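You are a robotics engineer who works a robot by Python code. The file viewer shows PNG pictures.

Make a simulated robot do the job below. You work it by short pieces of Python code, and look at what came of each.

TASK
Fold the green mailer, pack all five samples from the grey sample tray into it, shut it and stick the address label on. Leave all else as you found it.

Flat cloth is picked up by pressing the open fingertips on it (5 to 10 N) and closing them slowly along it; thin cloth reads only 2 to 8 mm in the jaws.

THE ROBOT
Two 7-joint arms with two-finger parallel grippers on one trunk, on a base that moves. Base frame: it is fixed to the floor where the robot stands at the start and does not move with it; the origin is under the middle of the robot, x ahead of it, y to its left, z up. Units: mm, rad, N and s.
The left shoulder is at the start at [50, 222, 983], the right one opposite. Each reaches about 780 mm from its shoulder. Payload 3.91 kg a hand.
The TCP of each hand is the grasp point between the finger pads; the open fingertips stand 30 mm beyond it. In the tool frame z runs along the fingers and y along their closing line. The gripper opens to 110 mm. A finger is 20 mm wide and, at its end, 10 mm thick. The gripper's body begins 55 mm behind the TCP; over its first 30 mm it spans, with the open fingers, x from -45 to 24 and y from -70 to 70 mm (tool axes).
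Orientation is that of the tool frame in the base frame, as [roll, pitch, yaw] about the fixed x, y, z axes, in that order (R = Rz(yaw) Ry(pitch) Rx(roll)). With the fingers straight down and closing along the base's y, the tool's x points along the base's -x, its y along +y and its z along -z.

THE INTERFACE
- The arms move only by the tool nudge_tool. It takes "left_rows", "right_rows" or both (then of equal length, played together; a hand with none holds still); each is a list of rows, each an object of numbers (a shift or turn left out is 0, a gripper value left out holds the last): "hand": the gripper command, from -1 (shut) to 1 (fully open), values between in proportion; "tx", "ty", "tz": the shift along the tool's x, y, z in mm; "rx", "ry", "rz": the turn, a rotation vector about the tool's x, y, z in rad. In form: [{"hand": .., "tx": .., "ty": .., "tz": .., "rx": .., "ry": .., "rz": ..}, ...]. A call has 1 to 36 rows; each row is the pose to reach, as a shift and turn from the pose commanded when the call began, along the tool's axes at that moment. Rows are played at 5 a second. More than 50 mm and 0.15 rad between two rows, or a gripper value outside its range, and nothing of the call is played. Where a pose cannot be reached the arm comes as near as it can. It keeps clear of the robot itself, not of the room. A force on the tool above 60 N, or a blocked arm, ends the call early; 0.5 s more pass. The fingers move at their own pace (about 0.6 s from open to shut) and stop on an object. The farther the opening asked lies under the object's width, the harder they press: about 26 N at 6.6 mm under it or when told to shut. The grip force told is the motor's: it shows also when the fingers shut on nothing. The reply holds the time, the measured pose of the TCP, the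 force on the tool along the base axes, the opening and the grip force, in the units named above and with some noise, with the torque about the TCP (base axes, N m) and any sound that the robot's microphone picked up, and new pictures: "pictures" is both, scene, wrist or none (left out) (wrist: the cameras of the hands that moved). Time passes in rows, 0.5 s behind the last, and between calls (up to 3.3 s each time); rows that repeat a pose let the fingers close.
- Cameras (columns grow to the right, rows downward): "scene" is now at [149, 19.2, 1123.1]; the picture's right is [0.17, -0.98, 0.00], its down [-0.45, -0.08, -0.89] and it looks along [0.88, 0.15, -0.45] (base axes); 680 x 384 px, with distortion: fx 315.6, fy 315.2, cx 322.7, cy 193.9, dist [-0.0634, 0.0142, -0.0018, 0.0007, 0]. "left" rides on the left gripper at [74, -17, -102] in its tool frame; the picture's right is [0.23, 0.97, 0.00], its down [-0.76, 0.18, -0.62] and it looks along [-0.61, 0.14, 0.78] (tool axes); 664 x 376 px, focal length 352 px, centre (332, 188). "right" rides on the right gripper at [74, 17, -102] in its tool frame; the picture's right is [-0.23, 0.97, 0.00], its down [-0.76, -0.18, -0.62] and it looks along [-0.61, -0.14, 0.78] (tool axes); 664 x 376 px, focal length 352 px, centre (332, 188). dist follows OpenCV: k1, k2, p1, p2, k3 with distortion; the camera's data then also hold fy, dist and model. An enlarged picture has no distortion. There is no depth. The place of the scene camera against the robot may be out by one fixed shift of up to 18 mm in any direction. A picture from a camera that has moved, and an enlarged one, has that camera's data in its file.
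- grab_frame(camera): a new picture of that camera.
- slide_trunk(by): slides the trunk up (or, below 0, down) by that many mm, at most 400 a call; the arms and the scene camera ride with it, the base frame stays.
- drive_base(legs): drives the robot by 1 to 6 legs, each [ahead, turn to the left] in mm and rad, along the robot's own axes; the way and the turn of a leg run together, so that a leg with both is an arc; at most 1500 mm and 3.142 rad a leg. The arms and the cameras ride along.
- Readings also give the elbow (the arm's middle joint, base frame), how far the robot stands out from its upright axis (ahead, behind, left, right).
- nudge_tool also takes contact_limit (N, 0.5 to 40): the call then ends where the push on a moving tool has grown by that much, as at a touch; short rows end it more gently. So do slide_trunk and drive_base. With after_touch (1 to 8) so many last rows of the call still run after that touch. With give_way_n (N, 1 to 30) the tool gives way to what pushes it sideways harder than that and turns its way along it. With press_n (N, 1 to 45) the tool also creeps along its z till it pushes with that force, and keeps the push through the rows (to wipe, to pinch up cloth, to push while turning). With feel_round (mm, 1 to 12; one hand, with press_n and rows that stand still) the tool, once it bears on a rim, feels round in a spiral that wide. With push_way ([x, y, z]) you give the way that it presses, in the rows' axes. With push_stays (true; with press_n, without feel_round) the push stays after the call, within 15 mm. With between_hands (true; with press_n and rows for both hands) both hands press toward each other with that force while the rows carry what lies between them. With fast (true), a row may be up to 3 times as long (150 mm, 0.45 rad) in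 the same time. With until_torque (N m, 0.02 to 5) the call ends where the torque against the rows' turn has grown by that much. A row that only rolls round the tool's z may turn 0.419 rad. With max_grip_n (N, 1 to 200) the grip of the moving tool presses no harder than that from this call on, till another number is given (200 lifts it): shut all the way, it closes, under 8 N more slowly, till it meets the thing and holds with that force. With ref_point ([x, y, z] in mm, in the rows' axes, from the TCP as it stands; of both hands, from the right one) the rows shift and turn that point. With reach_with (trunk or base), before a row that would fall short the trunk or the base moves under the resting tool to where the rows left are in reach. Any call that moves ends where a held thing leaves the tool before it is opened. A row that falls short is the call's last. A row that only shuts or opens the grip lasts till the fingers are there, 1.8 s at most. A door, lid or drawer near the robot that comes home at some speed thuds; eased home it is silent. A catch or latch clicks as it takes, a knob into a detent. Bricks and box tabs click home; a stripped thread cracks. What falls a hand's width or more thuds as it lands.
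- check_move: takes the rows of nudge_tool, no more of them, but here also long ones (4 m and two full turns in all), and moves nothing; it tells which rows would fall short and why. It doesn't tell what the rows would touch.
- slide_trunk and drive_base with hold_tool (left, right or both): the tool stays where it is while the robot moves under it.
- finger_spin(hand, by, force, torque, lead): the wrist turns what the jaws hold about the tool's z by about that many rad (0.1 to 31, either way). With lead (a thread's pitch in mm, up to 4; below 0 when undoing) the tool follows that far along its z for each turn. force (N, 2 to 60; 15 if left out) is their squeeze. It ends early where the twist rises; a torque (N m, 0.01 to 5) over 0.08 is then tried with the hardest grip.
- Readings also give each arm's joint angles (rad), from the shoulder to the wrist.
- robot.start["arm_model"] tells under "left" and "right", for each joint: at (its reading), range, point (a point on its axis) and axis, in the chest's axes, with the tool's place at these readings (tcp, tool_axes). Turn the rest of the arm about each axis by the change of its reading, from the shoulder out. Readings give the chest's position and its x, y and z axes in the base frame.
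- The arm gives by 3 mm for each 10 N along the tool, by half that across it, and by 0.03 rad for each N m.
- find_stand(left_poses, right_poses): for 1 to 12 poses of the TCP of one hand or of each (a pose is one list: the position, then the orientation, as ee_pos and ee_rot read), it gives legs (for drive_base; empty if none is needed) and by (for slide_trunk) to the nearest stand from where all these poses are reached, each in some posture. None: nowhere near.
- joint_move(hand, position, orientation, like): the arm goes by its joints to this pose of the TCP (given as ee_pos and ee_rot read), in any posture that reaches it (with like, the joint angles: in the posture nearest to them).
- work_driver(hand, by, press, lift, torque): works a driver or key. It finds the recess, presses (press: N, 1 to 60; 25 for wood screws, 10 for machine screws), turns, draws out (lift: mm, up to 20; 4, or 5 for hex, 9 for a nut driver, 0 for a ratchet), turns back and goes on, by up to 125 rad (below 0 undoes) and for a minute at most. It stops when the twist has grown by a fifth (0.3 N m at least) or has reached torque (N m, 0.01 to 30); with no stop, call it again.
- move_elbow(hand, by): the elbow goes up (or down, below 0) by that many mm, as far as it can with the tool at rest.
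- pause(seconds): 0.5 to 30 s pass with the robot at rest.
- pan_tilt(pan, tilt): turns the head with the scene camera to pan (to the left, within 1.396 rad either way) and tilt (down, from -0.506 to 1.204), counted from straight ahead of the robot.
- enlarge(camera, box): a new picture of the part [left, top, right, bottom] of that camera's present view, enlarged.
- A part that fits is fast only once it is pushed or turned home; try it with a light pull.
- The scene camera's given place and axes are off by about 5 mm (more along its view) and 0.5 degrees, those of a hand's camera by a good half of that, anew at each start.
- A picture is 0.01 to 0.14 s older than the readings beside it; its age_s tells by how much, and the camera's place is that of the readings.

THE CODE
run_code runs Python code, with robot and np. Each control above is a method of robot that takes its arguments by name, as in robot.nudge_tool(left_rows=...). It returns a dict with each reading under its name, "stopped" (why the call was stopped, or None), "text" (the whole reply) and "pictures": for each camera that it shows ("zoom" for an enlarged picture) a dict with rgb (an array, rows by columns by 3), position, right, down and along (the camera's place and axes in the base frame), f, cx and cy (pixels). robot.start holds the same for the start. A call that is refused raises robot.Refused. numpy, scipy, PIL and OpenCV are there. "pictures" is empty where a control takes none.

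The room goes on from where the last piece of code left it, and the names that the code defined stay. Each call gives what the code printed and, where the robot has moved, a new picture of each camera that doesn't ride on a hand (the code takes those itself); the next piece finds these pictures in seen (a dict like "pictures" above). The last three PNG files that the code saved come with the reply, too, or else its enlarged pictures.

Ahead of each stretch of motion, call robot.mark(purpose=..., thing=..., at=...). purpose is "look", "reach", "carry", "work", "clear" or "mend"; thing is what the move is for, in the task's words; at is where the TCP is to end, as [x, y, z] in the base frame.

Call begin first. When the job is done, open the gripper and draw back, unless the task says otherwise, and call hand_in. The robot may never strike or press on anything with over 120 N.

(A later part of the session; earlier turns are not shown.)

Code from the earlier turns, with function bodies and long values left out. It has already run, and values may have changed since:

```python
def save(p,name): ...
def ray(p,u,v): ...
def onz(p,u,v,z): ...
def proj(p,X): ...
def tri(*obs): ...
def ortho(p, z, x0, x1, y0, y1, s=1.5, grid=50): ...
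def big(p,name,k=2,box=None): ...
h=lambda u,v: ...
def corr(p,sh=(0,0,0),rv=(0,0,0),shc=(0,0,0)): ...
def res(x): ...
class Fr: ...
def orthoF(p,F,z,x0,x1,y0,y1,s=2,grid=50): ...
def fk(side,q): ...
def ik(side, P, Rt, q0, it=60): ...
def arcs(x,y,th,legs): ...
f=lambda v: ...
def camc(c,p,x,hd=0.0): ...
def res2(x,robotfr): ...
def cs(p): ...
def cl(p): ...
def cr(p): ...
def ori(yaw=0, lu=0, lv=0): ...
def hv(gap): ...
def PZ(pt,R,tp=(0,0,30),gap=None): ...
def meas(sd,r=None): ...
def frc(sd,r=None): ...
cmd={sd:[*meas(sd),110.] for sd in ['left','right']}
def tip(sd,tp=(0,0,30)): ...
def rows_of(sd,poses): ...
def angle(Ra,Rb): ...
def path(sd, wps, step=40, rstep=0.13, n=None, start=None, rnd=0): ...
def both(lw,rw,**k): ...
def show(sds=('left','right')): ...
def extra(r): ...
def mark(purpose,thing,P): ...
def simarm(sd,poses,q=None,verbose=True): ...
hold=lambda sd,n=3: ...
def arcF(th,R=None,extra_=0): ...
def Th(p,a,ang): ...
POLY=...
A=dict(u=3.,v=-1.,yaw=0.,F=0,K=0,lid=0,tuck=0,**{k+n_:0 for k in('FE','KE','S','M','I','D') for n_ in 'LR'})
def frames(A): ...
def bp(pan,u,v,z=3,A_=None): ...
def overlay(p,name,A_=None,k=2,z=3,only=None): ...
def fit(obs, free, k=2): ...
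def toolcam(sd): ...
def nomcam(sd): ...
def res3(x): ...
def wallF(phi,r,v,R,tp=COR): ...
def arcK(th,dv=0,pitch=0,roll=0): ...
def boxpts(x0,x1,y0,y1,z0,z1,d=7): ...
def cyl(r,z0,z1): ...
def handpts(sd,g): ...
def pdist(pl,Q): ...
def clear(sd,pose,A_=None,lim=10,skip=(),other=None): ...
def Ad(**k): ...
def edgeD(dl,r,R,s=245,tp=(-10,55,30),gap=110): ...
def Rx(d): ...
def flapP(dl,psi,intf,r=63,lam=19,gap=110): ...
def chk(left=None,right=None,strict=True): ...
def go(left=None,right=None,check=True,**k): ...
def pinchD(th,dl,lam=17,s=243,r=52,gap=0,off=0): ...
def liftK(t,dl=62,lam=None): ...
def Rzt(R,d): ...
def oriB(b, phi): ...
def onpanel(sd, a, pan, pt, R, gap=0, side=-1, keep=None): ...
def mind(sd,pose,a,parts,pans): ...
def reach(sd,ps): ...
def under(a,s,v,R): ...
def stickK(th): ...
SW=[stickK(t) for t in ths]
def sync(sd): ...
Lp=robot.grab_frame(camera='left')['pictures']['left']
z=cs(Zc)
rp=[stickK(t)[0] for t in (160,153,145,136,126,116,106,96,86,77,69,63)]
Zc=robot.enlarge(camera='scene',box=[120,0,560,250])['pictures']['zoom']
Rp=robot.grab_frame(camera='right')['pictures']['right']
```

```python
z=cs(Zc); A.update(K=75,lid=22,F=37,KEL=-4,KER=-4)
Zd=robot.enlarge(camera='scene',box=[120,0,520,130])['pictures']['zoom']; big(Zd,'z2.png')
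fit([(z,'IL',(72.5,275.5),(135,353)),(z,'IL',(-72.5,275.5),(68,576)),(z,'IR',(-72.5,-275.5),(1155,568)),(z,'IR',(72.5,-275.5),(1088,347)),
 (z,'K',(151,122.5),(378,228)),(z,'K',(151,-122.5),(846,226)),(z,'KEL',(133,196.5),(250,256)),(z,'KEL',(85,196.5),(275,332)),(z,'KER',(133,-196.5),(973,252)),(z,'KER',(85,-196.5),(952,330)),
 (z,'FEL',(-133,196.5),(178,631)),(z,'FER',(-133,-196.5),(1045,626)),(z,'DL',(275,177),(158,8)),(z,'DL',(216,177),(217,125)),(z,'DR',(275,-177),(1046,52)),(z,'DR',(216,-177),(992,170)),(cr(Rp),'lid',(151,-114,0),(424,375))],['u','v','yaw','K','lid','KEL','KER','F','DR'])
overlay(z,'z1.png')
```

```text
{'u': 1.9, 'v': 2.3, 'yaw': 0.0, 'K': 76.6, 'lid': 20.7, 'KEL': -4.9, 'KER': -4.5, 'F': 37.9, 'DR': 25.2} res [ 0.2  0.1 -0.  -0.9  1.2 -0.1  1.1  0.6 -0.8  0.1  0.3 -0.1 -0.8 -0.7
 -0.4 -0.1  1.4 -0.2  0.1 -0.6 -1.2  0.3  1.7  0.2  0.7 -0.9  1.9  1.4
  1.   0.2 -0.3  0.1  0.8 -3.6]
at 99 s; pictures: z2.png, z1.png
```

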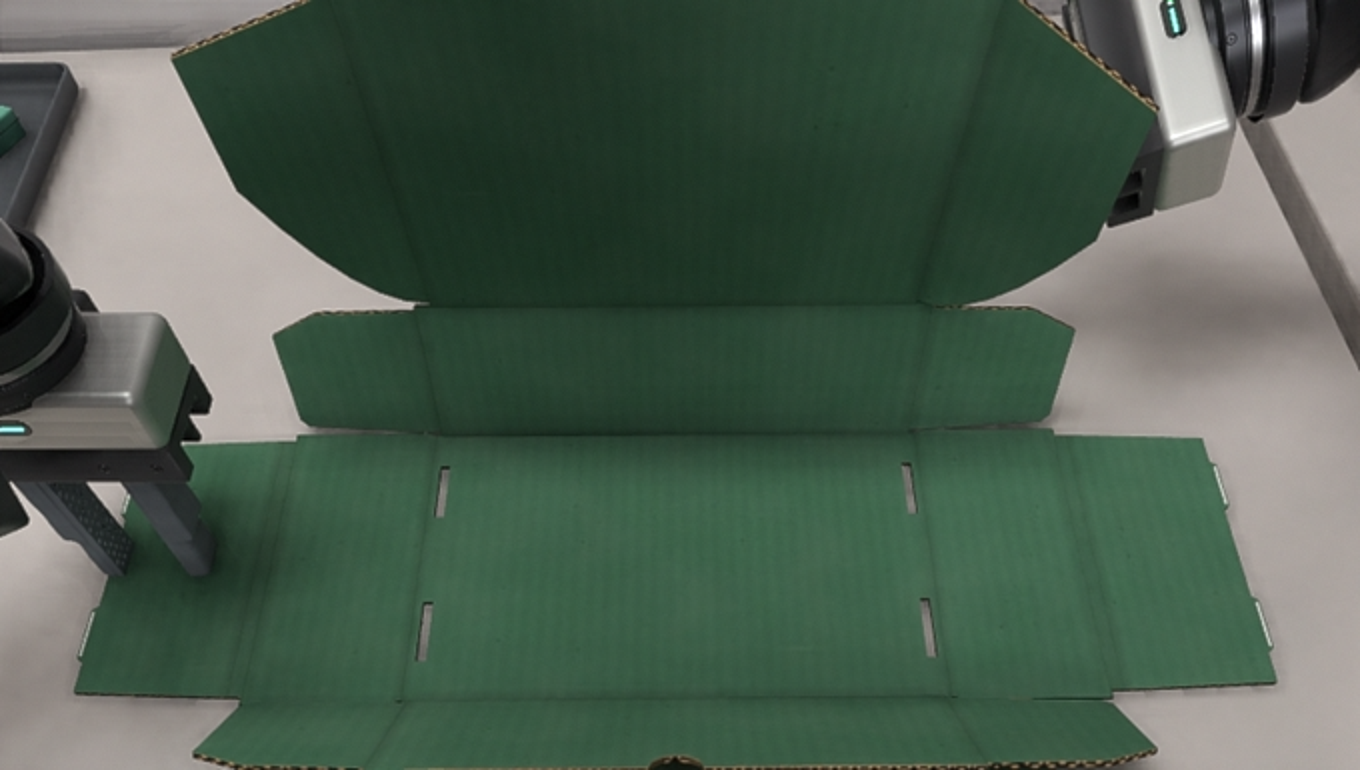

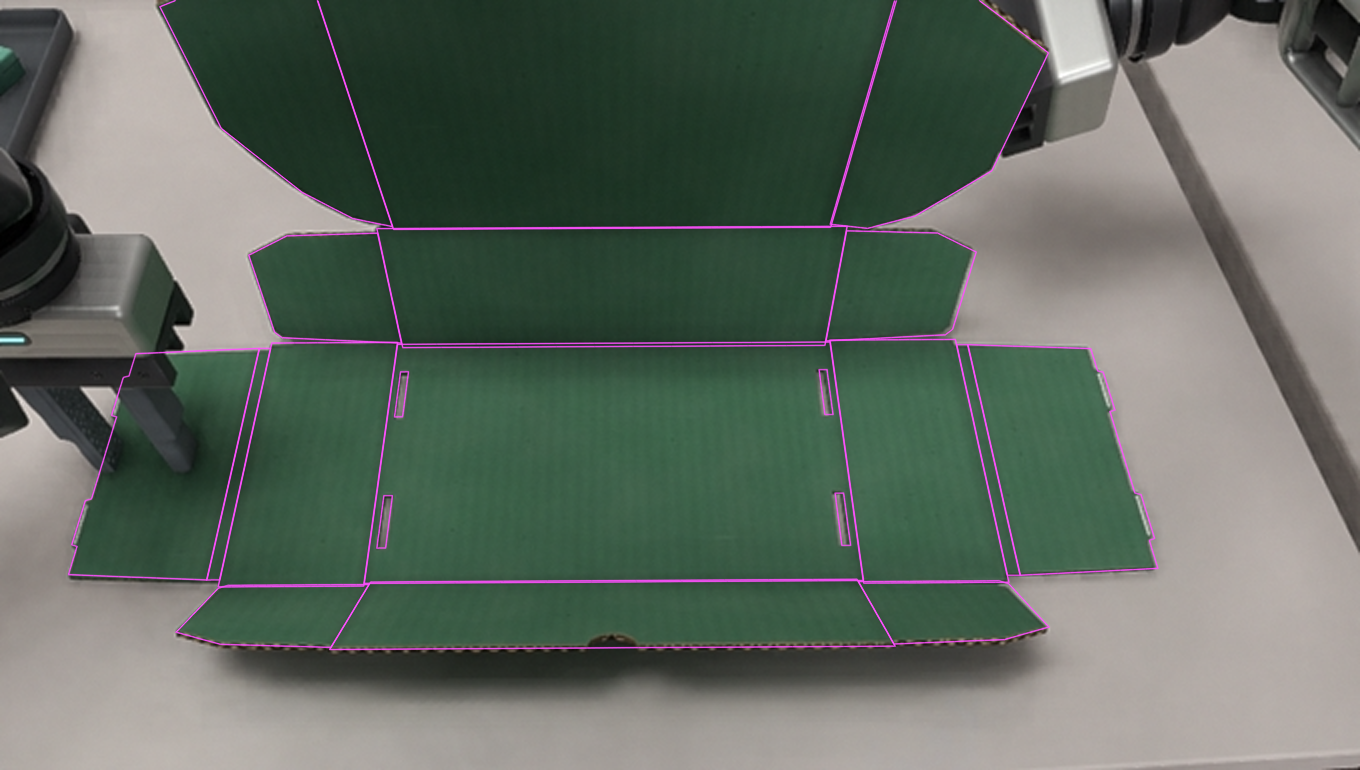

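```python
def touch(sd,a,pan,pt,R,gap=0,pans=None,parts=('f+','f-'),tp=(0,0,30),side=-1):
    Ts=frames(a); T=Ts[pan]; n=T[:3,2]*(-side); ps=PZ((T@[pt[0],pt[1],1.5+45*side,1])[:3],R,tp,gap); D=handpts(sd,gap); X=np.vstack([D[p] for p in parts])@R.T+ps[0]; d=0
    for it in range(14):
        m=min(pdist(POLY[pn],(X+n*d-Ts[pn][:3,3])@Ts[pn][:3,:3]).min() for pn in (pans or [pan]))
        d+=m
        if abs(m)<0.2: break
    return (ps[0]+n*d,R,gap)
def keyed(K,x): return [np.interp(x,[k[0] for k in K],[k[i] for k in K]) for i in range(1,len(K[0]))]
def bvec(bu,bv): return (bu,bv,np.sqrt(1-bu*bu-bv*bv))
def tp_(ps): return ps[0]+ps[1]@[0,0,30]
def dense(sd,ps,step=45,rstep=0.14,start=None):
    out=[]; prev=tuple(start or cmd[sd])
    for p in ps:
        out+=path(sd,[p],step=step,rstep=rstep,start=prev); prev=out[-1]
    return out
EK=[(-5,0.3,-0.72,-70),(30,0.1,-0.72,-60),(60,-0.12,-0.64,-48),(90,-0.25,-0.48,-35),(130,-0.35,-0.25,-20),(178,-0.42,-0.02,-5)]
def earK(e,sd='right'):
    bu,bv,ph=keyed(EK,e); s_=1 if sd=='right' else -1; nm='KER' if sd=='right' else 'KEL'
    a=Ad(**{nm:e}); return touch(sd,a,nm,(103,-s_*178),oriB(bvec(bu,s_*bv),s_*ph)),a
es=[-5,8,22,37,52,67,82,97,112,127,141,154,165,174]
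SW=[earK(e) for e in es]
for e,(ps,a) in zip(es,SW): print(e,tp_(ps),round(reach('right',ps)),clear('right',ps,a,lim=10,skip=(('f+','KER'),('f-','KER'))))
P,R,g=SW[0][0]
app=path('right',[PZ([140,-165,75],oriB(bvec(0.2,-0.85),-71),gap=0),(P+[12,-2,4],R,0)],step=28,rnd=0.7)
for p in app: print(tp_(p),round(reach('right',p)),clear('right',p,lim=8))
rp=app+dense('right',[s[0] for s in SW],start=app[-1]); print(len(rp),chk(right=rp,strict=False))
```

```text
-5 [ 104.5 -174.2   21. ] 575 []
8 [  93.2 -177.2   23.7] 547 []
22 [  79.6 -177.3   26.9] 516 []
37 [  64.4 -172.8   30.5] 477 []
52 [  50.2 -163.1   33.9] 434 []
67 [  41.3 -153.8   36. ] 400 ['body-DR -1']
82 [  34.5 -141.8   37.6] 373 ['body-DR -1']
97 [  30.9 -126.7   38.4] 355 ['body-DR 8']
112 [  31.9 -109.9   38.2] 348 []
127 [ 36.2 -96.   37.2] 348 []
141 [ 42.4 -85.2  35.7] 355 []
154 [ 51.1 -76.   33.6] 366 []
165 [ 60.7 -69.7  31.4] 378 []
174 [ 69.9 -66.1  29.2] 389 ['f+-K 7', 'f--K 7']
[ 150.4 -126.    97.9] 563 []
[ 144.7 -147.2   85.3] 575 []
[ 137.2 -163.    69.4] 584 []
[ 127.4 -170.9   47.9] 585 []
[ 116.5 -176.2   25. ] 586 []
26 True
at 99 s; pictures: scene
```

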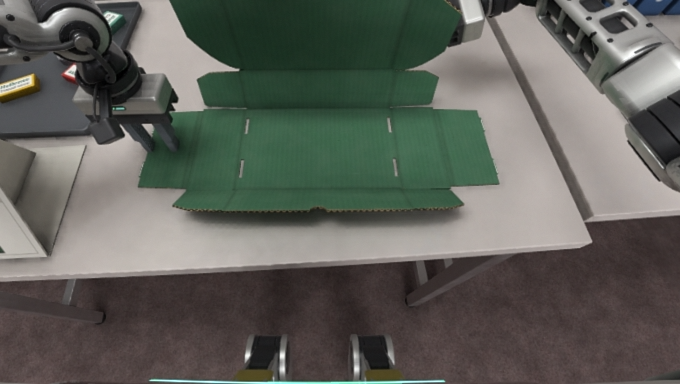

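```python
EK=[(-5,0.2,-0.76,-70),(25,0.02,-0.78,-58),(50,-0.2,-0.72,-44),(70,-0.33,-0.62,-33),(90,-0.36,-0.48,-24),(130,-0.38,-0.25,-12),(178,-0.42,-0.02,-3)]
SW=[earK(e) for e in es]
for e,(ps,a) in zip(es,SW): print(e,tp_(ps),round(reach('right',ps)),clear('right',ps,a,lim=10,skip=(('f+','KER'),('f-','KER'))))
P,R,g=SW[0][0]
app=path('right',[PZ([138,-160,72],oriB(bvec(0.14,-0.85),-71),gap=0),(P+[11,-1,3],R,0)],step=28,rnd=0.7)
for p in app: print(tp_(p),round(reach('right',p)),clear('right',p,lim=8))
rp=app+dense('right',[s[0] for s in SW],start=app[-1]); print(len(rp),chk(right=rp,strict=False))
```

```text
-5 [ 105.3 -174.2   20.8] 558 []
8 [  93.5 -177.3   23.6] 531 []
22 [  79.6 -177.3   26.9] 501 []
37 [  64.  -172.5   30.6] 456 []
52 [  50.6 -163.7   33.8] 412 []
67 [  41.7 -154.6   35.9] 375 []
82 [  34.6 -141.8   37.6] 350 []
97 [  31.  -126.    38.4] 337 []
112 [  32.4 -108.7   38.1] 336 []
127 [ 35.9 -96.5  37.3] 341 []
141 [ 42.3 -85.2  35.7] 351 []
154 [ 51.3 -75.9  33.6] 364 []
165 [ 61.  -69.6  31.3] 377 []
174 [ 70.1 -66.1  29.1] 389 ['f+-K 7', 'f--K 7']
[ 149.6 -124.6   96.7] 558 []
[ 143.1 -144.2   82.8] 564 []
[ 135.3 -159.4   66.2] 569 []
[ 126.1 -168.2   45.6] 568 []
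[ 116.3 -175.2   23.8] 567 ['f--KER 8']
26 True
at 99 s; pictures: scene
```

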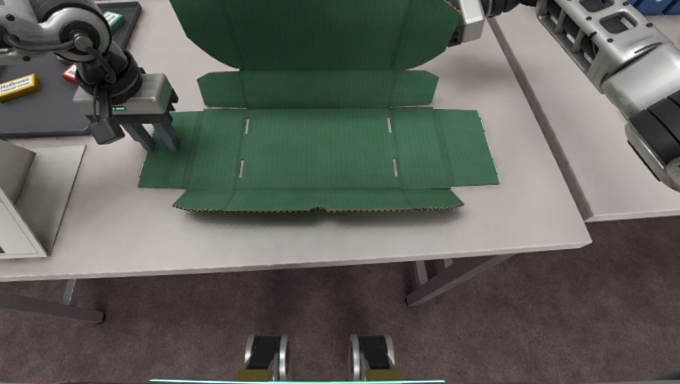

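```python
mark('work','green mailer: fold the back right ear in',rp[-1][0])
go(right=rp+[rp[-1]]*2)
Zc=robot.enlarge(camera='scene',box=[200,20,500,200])['pictures']['zoom']; overlay(cs(Zc),'z1.png',Ad(KER=174))
Rp=robot.grab_frame(camera='right')['pictures']['right']; overlay(cr(Rp),'z2.png',Ad(KER=174))
```

```text
t 104.7 stopped: None []
 left: tip [  3.5 250.4   3.3] cmd-meas [  2.1  -1.6 -16.7] ang 0.3 F [-5.   4.7 35.4] gap 30.0 grip 0.1 elbow [-173.7  448.1  332.7]
 right: tip [ 67.8 -64.2  31.9] cmd-meas [ 2.2 -1.7 -2.8] ang 0.6 F [-0.3  0.8  0.4] gap 0.0 grip 19.2 elbow [-118.8 -344.6  211.4]
at 105 s; pictures: scene, z1.png, z2.png
```

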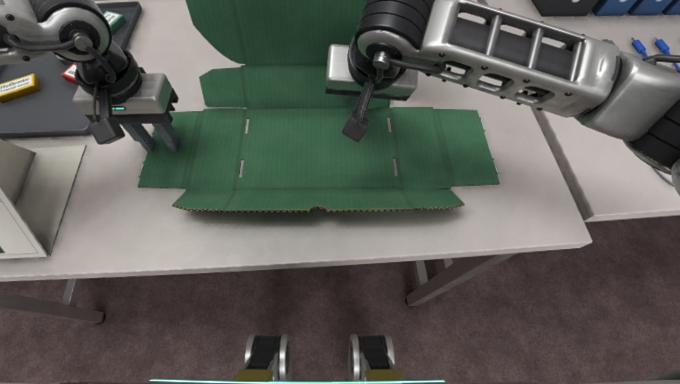

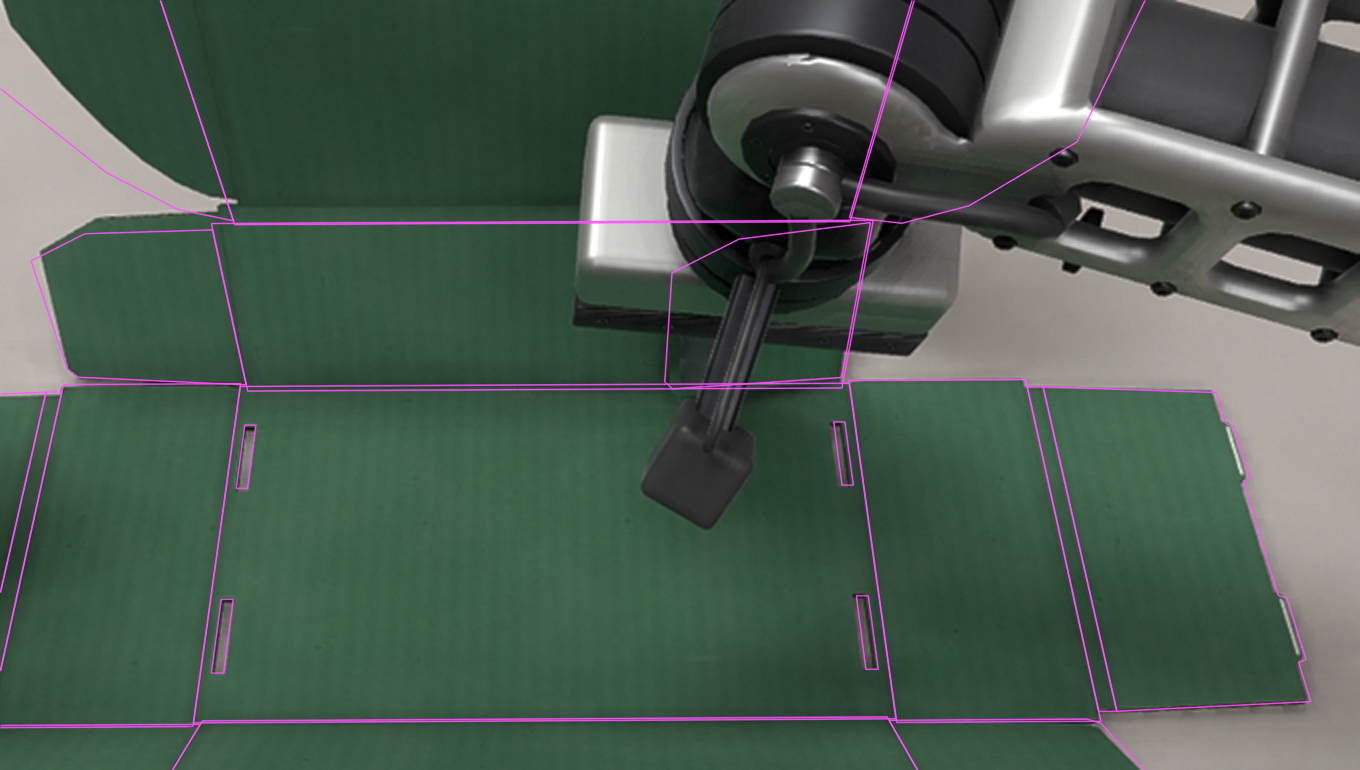

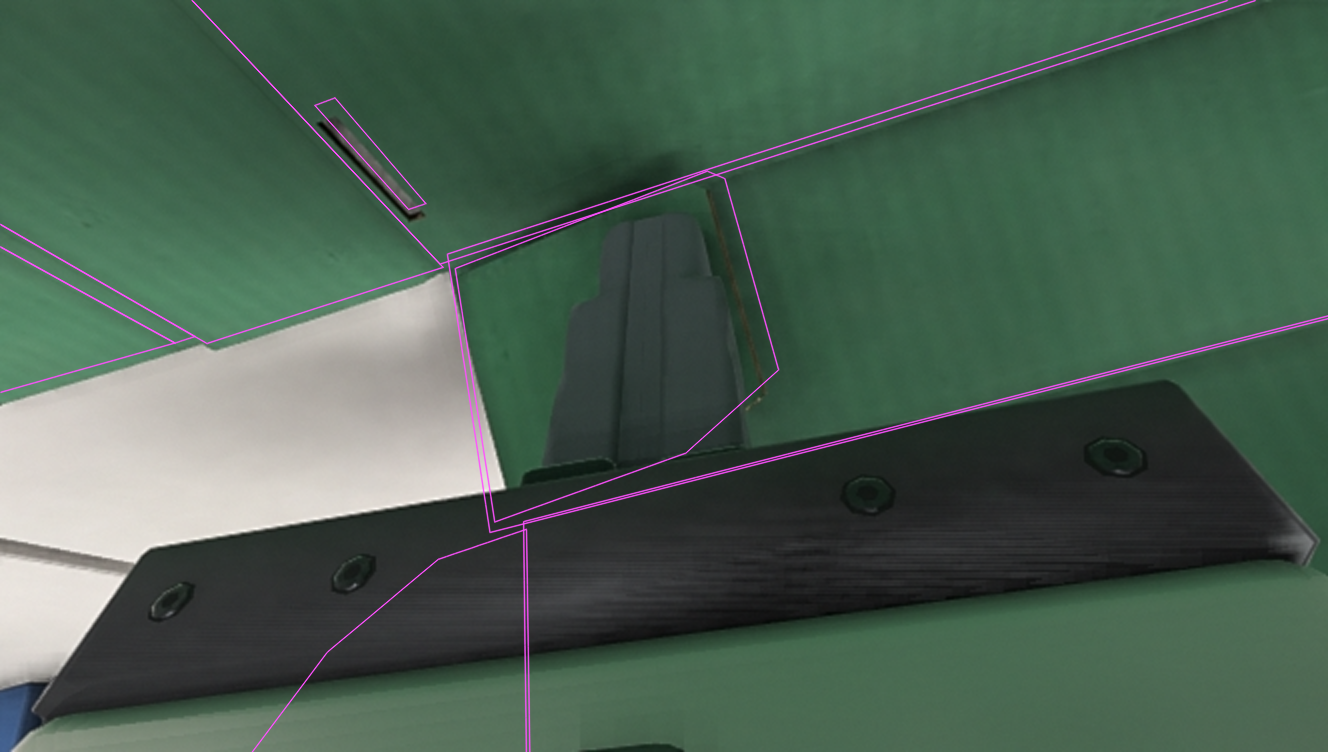

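```python
sync('right'); A.update(KER=82,K=73)
def wallFs(th):
    lam=np.interp(th,[38,80,146],[-27,-20,-4]); a=Ad(F=th)
    return touch('right',a,'F',(-136,42),ori(0,lam,-4)),a
ths=[38,45,54,64,75,86,97,108,118,127,134,140,144]
SW=[wallFs(t) for t in ths]
for e,(ps,a) in zip(ths,SW): print(e,tp_(ps),round(reach('right',ps)),clear('right',ps,a,lim=10,skip=(('f+','F'),('f-','F'))))
P,R,g=SW[0][0]
app=path('right',[PZ([35,-45,42],ori(0,-22,-2),gap=0),PZ([-70,10,70],ori(0,-20,-3)),PZ([-150,40,72],ori(0,-22,-4)),(P+[-12,0,2],R,0)],step=30,rnd=0.6)
for p in app: print(tp_(p),round(reach('right',p)),clear('right',p,lim=8))
rp=app+dense('right',[s[0] for s in SW],start=app[-1]); print(len(rp),chk(right=rp,strict=False)); simarm('right',app)
```

```text
38 [-133.9   44.2   21.6] 306 []
45 [-129.3   44.2   30.1] 306 []
54 [-122.3   44.2   39.4] 308 []
64 [-113.    44.2   47.7] 313 []
75 [-102.6   44.2   54.1] 321 []
86 [-91.9  44.2  58.1] 331 []
97 [-80.4  44.2  59.9] 343 []
108 [-68.7  44.2  59.4] 358 []
118 [-58.2  44.2  56.8] 372 []
127 [-49.2  44.2  52.8] 385 []
134 [-42.7  44.3  48.6] 395 []
140 [-37.6  44.3  44.4] 404 []
144 [-34.4  44.3  41.2] 409 []
[ 42.9 -49.8  39.4] 375 []
[ 17.5 -35.8  46.7] 361 []
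[ -8.2 -22.4  53.5] 346 []
[-33.9  -8.9  60.4] 333 []
[-59.7   4.5  67. ] 322 []
[-86.3  16.1  70.4] 309 []
[-113.8   26.4   71.1] 298 []
[-139.7   36.3   70.2] 289 []
[-148.3   41.7   52.4] 290 []
[-145.9   44.2   23.6] 300 []
23 True
right q [1.05, 0.07, -1.7, 2.21, -2.55, 1.92, -1.14] elbow [-111.1 -222.3  176.1] wrist [-245.7   29.5  219.1]
at 105 s; pictures: scene
```

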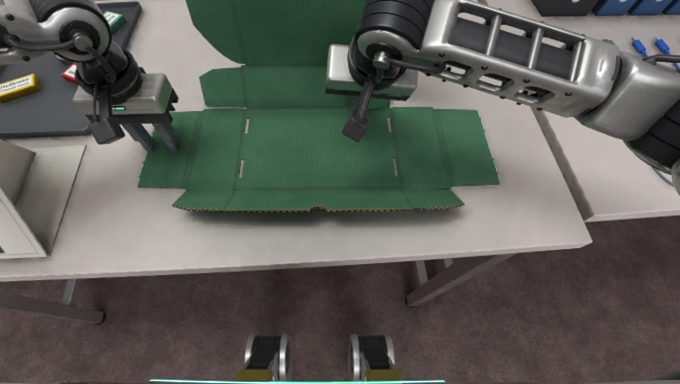

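```python
def wallFs(th):
    lam=np.interp(th,[38,80,146],[-24,-18,-4]); a=Ad(F=th)
    return touch('right',a,'F',(-137,-42),ori(0,lam,-8)),a
SW=[wallFs(t) for t in ths]; P,R,g=SW[0][0]
app=path('right',[PZ([35,-42,42],ori(0,-22,-3),gap=0),PZ([-70,-38,72],ori(0,-20,-6)),PZ([-152,-40,74],ori(0,-21,-8)),(P+[-12,0,2],R,0)],step=30,rnd=0.6)
for p in app: print(tp_(p),clear('right',p,lim=8))
rp=app+dense('right',[s[0] for s in SW],start=app[-1])
mark('work','green mailer: fold the front wall over',rp[-1][0])
go(right=rp+[rp[-1]]*3)
Zc=robot.enlarge(camera='scene',box=[120,20,520,250])['pictures']['zoom']; overlay(cs(Zc),'z1.png',Ad(F=144))
```

```text
[ 44.7 -49.2  38.9] []
[ 19.3 -41.5  46.5] []
[ -8.  -40.4  54.3] []
[-35.3 -39.3  62.1] []
[-62.8 -38.4  69.4] []
[-90.6 -38.5  72.5] []
[-118.6  -39.2   73.2] []
[-143.6  -39.8   71. ] []
[-149.8  -39.9   51.5] []
[-147.1  -39.8   23.7] []
t 109.9 stopped: None []
 left: tip [  4.9 250.2   2.9] cmd-meas [  0.6  -1.5 -16.3] ang 0.2 F [-2.8  3.8 34. ] gap 30.0 grip 0.0 elbow [-169.2  452.6  330.4]
 right: tip [-34.7 -39.1  45.3] cmd-meas [ 0.8 -0.5 -3. ] ang 0.2 F [-5.6 -0.5  6.6] gap 0.0 grip 18.7 elbow [-107.6 -350.8  261.1]
at 110 s; pictures: scene, z1.png
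```

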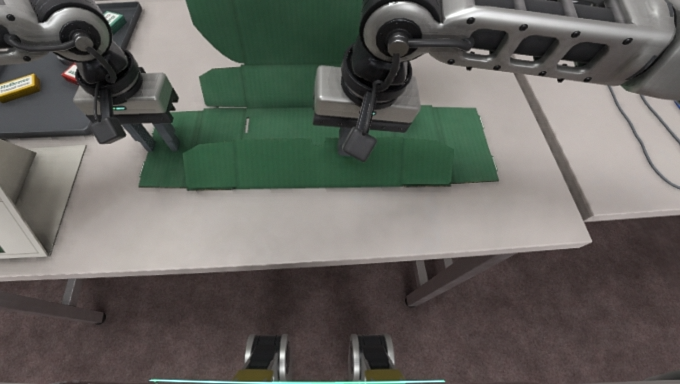

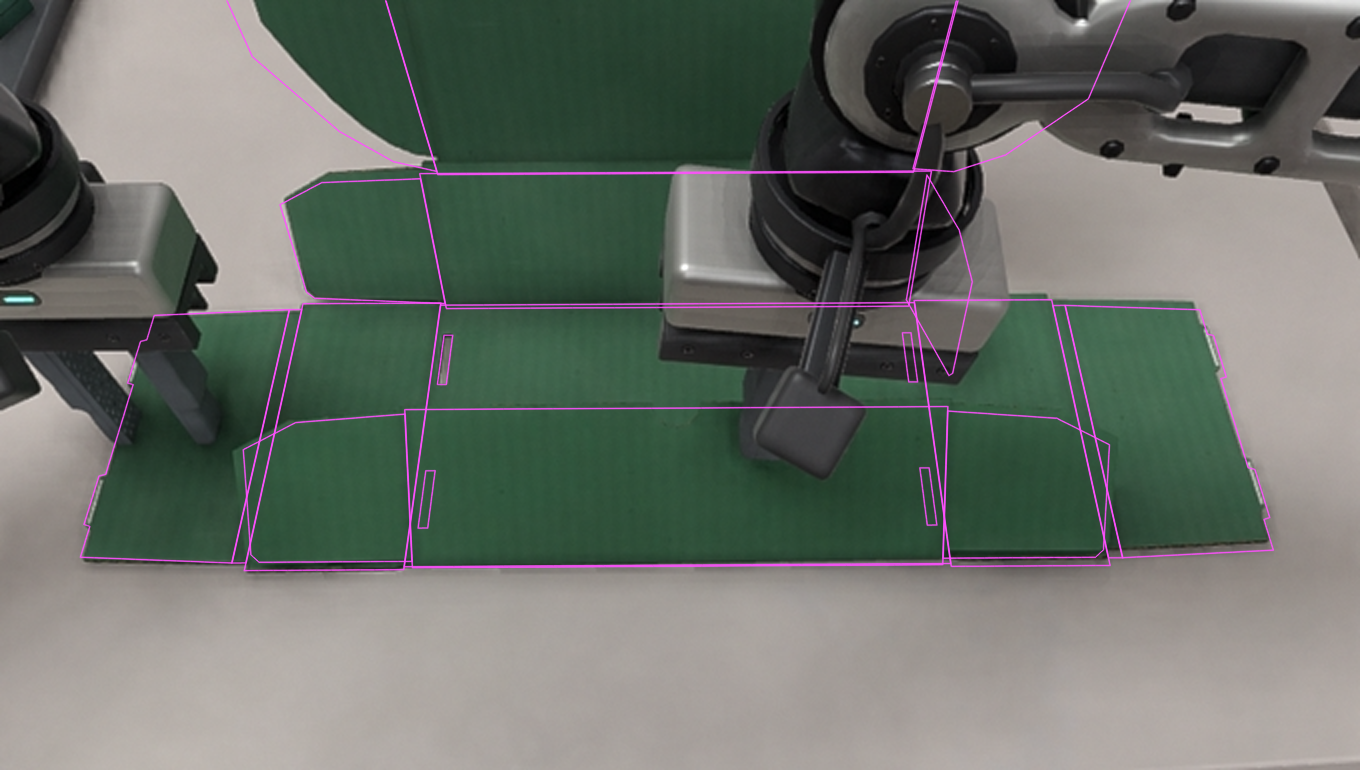

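```python
A.update(u=3.5,v=2.3,yaw=0.5,K=67)
def wallFs(th,v=-42):
    lam=np.interp(th,[38,80,146],[-24,-20,-4]); a=Ad(F=th)
    return touch('right',a,'F',(-137,v),ori(0,lam,-8))
rp=[wallFs(t) for t in (136,124,110,96,83,72,63)]
A['F']=69
EF=[(0,-0.5,-0.25,-5),(45,-0.35,-0.4,-10),(90,-0.12,-0.38,-12),(135,0.05,-0.2,-6),(178,0.1,-0.03,0)]
def earF(e,sd='right',F=None):
    bu,bv,ph=keyed(EF,e); s_=1 if sd=='right' else -1; nm='FER' if sd=='right' else 'FEL'
    a=Ad(**{nm:e}); a['F']=np.interp(e,[0,90],[A['F'],84]) if F is None else F
    return touch(sd,a,nm,(-101,-s_*178),oriB(bvec(bu,s_*bv),s_*ph)),a
es=[0,14,29,44,59,74,89,104,119,133,146,157,166,173]
SW=[earF(e) for e in es]
for e,(ps,a) in zip(es,SW): print(e,tp_(ps),clear('right',ps,a,lim=9,skip=(('f+','FER'),('f-','FER'))))
P,R,g=SW[0][0]
app=path('right',[PZ([-125,-100,45],oriB(bvec(-0.45,-0.2),-3),gap=0),(P+[-12,0,2],R,0)],step=30,rnd=0.6,start=rp[-1])
for p in app: print(tp_(p),clear('right',p,lim=7))
rp=dense('right',rp)+app
mark('reach','green mailer: front right ear',rp[-1][0])
go(right=rp)
Zc=robot.enlarge(camera='scene',box=[120,20,520,250])['pictures']['zoom']; overlay(cs(Zc),'z1.png')
Rp=robot.grab_frame(camera='right')['pictures']['right']; overlay(cr(Rp),'z2.png')
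```

```text
0 [ -93.2 -176.6   18. ] []
14 [ -81.  -178.2   22.7] []
29 [ -66.4 -176.6   27. ] []
44 [ -51.4 -170.6   30. ] []
59 [ -37.9 -160.5   31.5] []
74 [ -27.4 -146.5   31.3] []
89 [ -21.3 -134.    29.8] []
104 [ -19.3 -120.7   29.9] []
119 [ -20.9 -106.7   29.7] []
133 [-25.9 -93.7  29.2] []
146 [-33.6 -82.7  28.4] []
157 [-42.4 -75.   27.5] []
166 [-50.8 -70.   26.6] []
173 [-58.  -67.1  25.8] ['f+-F 8', 'f--F 7']
[-118.5  -68.4   46.4] []
[-122.7  -96.    44.3] []
[-119.  -123.    37.5] []
[-112.1 -149.8   28.7] []
[-105.2 -176.6   20. ] []
right hand would fall short: row 9, 10, 11, 12 (row 9: joint 4 at its end (1 is at the shoulder); short by 31.0 mm and 0.07 rad; the last pose is in reach with the trunk moved by 50.0 mm; with reach_with the robot looks for a place from which the rows are in reach)
Traceback (most recent call last):
  File "code69", line 20, in <module>
    go(right=rp)
    ~~^^^^^^^^^^
  File "code47", line 14, in go
    if check: chk(left,right)
              ~~~^^^^^^^^^^^^
  File "code47", line 9, in chk
    if strict: raise RuntimeError('out of reach')
               ^^^^^^^^^^^^^^^^^^^^^^^^^^^^^^^^^^
RuntimeError: out of reach
at 110 s; pictures: scene
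```

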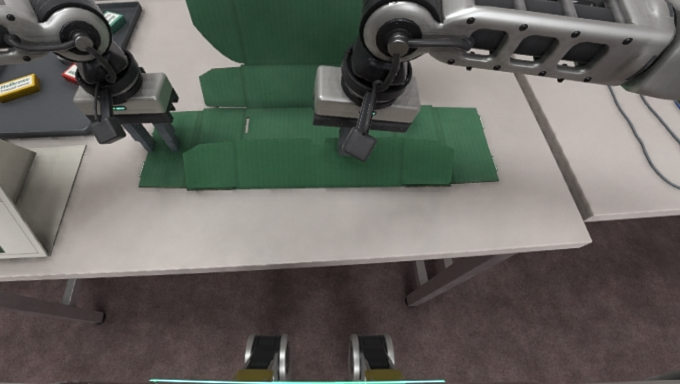

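```python
EF=[(0,-0.22,-0.38,-5),(45,-0.2,-0.42,-10),(90,-0.1,-0.38,-12),(135,0.05,-0.2,-6),(178,0.1,-0.03,0)]
def wallFs(th,v=-42):
    lam=np.interp(th,[60,100,146],[-13,-13,-4]); a=Ad(F=th)
    return touch('right',a,'F',(-137,v),ori(0,lam,-8))
rp=[wallFs(t) for t in (136,124,110,96,83,72,65)]
SW=[earF(e) for e in es]
for e,(ps,a) in zip(es,SW): print(e,tp_(ps),round(reach('right',ps)),clear('right',ps,a,lim=9,skip=(('f+','FER'),('f-','FER'))))
P,R,g=SW[0][0]
app=path('right',[PZ([-122,-100,48],oriB(bvec(-0.15,-0.22),-3),gap=0),(P+[-8,0,2],R,0)],step=30,rnd=0.6,start=rp[-1])
for p in app: print(tp_(p),round(reach('right',p)),clear('right',p,lim=7))
rp=dense('right',rp)+app
mark('reach','green mailer: front right ear',rp[-1][0])
go(right=rp)
Zc=robot.enlarge(camera='scene',box=[120,20,520,250])['pictures']['zoom']; overlay(cs(Zc),'z1.png')
Rp=robot.grab_frame(camera='right')['pictures']['right']; overlay(cr(Rp),'z2.png')
```

```text
0 [ -99.  -176.6   15.8] 252 []
14 [ -83.2 -178.9   21.9] 266 []
29 [ -66.8 -176.8   26.9] 281 []
44 [ -51.7 -170.9   29.9] 295 []
59 [ -38.1 -160.7   31.4] 311 []
74 [ -27.4 -146.7   31.3] 327 []
89 [ -21.3 -133.9   29.8] 339 []
104 [ -19.3 -120.7   29.9] 351 []
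119 [ -20.9 -106.6   29.7] 363 []
133 [-25.9 -93.7  29.2] 372 []
146 [-33.6 -82.7  28.4] 374 []
157 [-42.4 -75.   27.5] 374 []
166 [-50.8 -70.   26.6] 373 []
173 [-58.  -67.1  25.8] 372 ['f+-F 8', 'f--F 7']
[-116.3  -64.7   48.2] 252 []
[-119.9  -88.5   47.7] 241 []
[-119.6 -111.3   43.2] 234 []
[-115.5 -133.1   34.8] 232 []
[-111.3 -154.8   26.3] 236 []
[-107.  -176.6   17.8] 244 []
t 113.5 stopped: None []
 left: tip [  4.9 250.2   2.9] cmd-meas [  0.6  -1.5 -16.3] ang 0.1 F [-3.8  4.4 35.1] gap 30.0 grip 0.1 elbow [-169.2  452.6  330.4]
 right: tip [-105.6 -176.7   17.8] cmd-meas [-1.4  0.1 -0.1] ang 0.3 F [-0.2  0.1 -0.4] gap 0.0 grip 19.0 elbow [-286.1 -506.6  285. ]
at 114 s; pictures: scene, z1.png, z2.png
```

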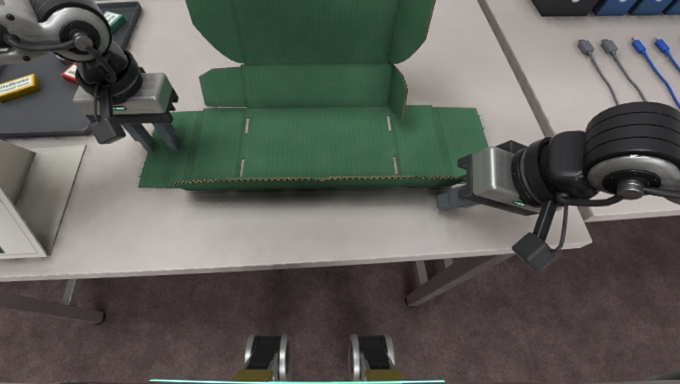

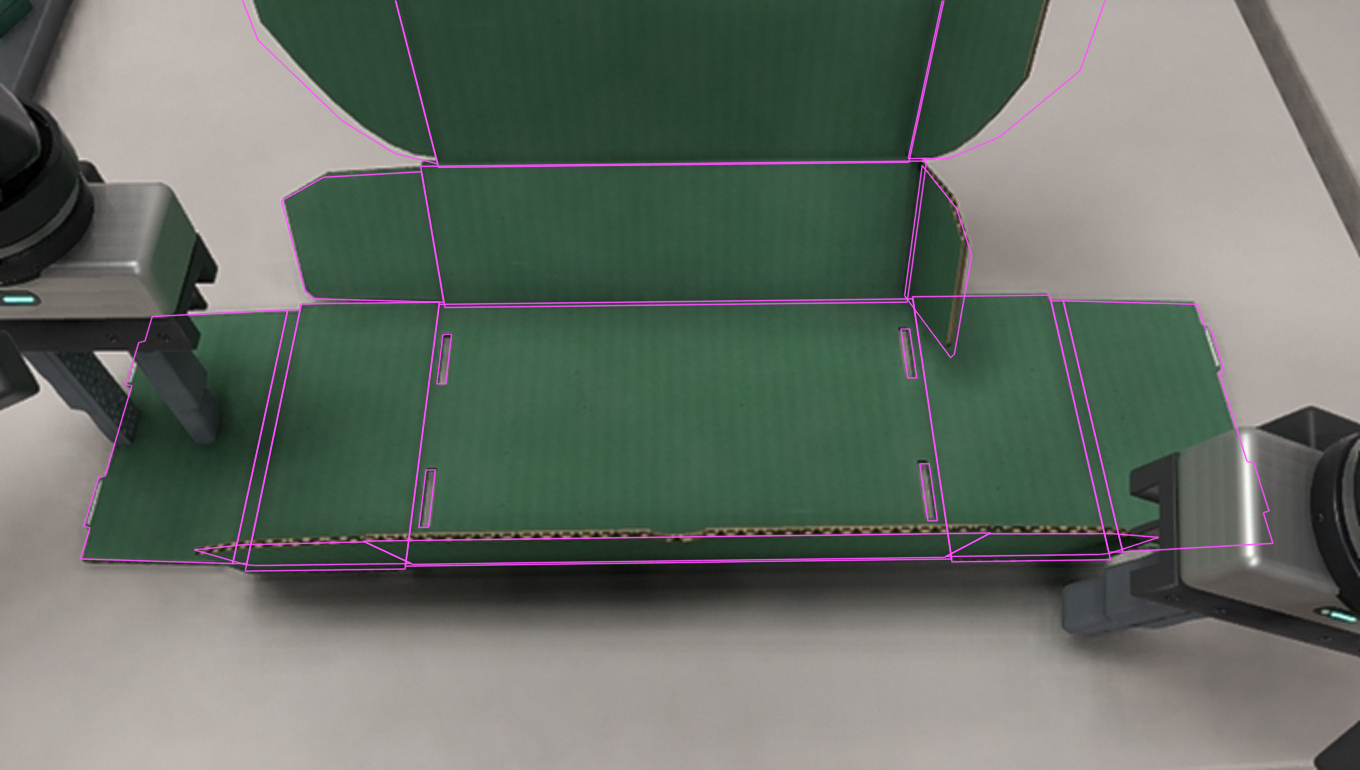

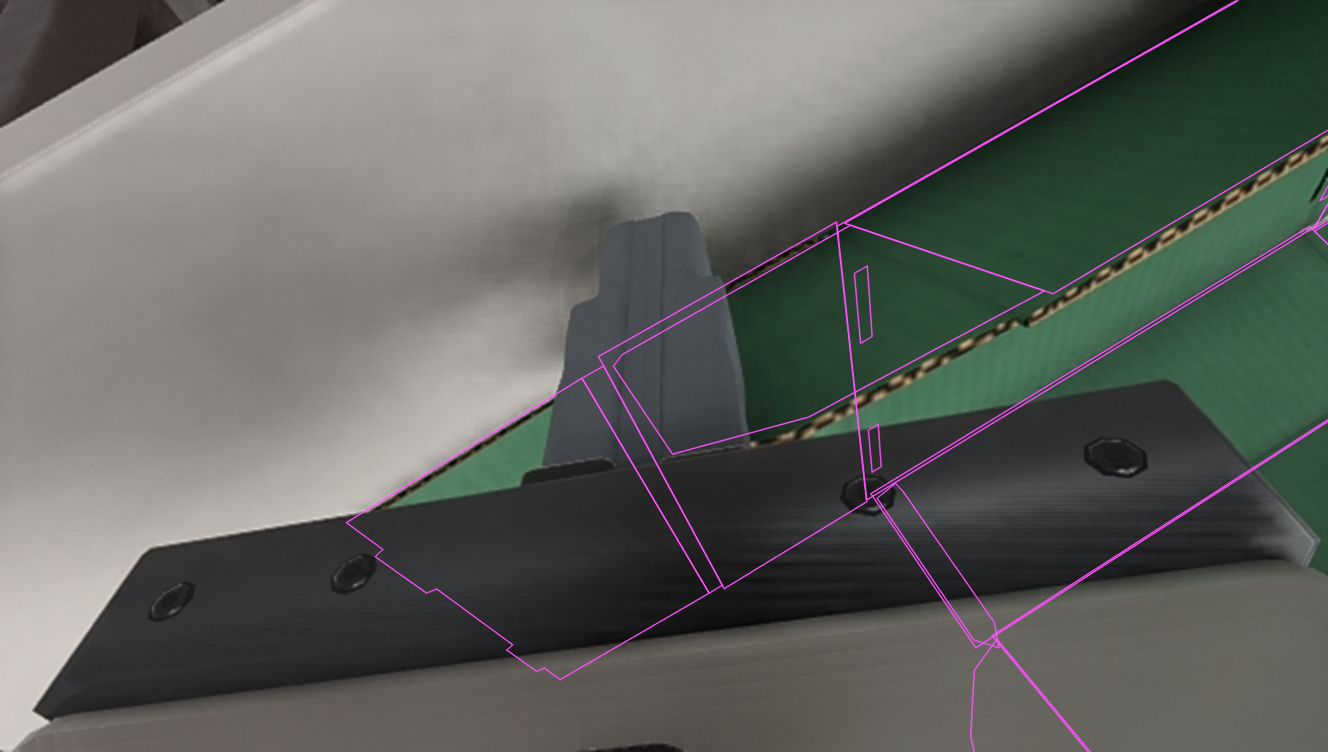

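```python
A.update(F=71.5,KER=83,K=65.5)
Zd=robot.enlarge(camera='scene',box=[330,0,480,130])['pictures']['zoom']; overlay(cs(Zd),'z3.png',Ad(DR=58))
SW=[earF(e) for e in es]
rp=dense('right',[s[0] for s in SW])
mark('work','green mailer: fold the front right ear in',rp[-1][0])
go(right=rp+[rp[-1]]*2)
Zc=robot.enlarge(camera='scene',box=[120,20,520,250])['pictures']['zoom']; overlay(cs(Zc),'z1.png',Ad(FER=173,DR=58))
Rp=robot.grab_frame(camera='right')['pictures']['right']; overlay(cr(Rp),'z2.png',Ad(FER=173,DR=58))
```

```text
t 116.9 stopped: None []
 left: tip [  4.9 250.2   2.9] cmd-meas [  0.6  -1.5 -16.3] ang 0.1 F [-4.   3.8 35.1] gap 30.0 grip 0.1 elbow [-174.8  449.9  332.3]
 right: tip [-57.1 -67.8  27.5] cmd-meas [-0.9  0.8 -1.6] ang 0.1 F [ 1.3 -0.8 -0.1] gap 0.0 grip 19.2 elbow [-103.5 -355.7  272.6]
at 117 s; pictures: scene, z3.png, z1.png, z2.png
```

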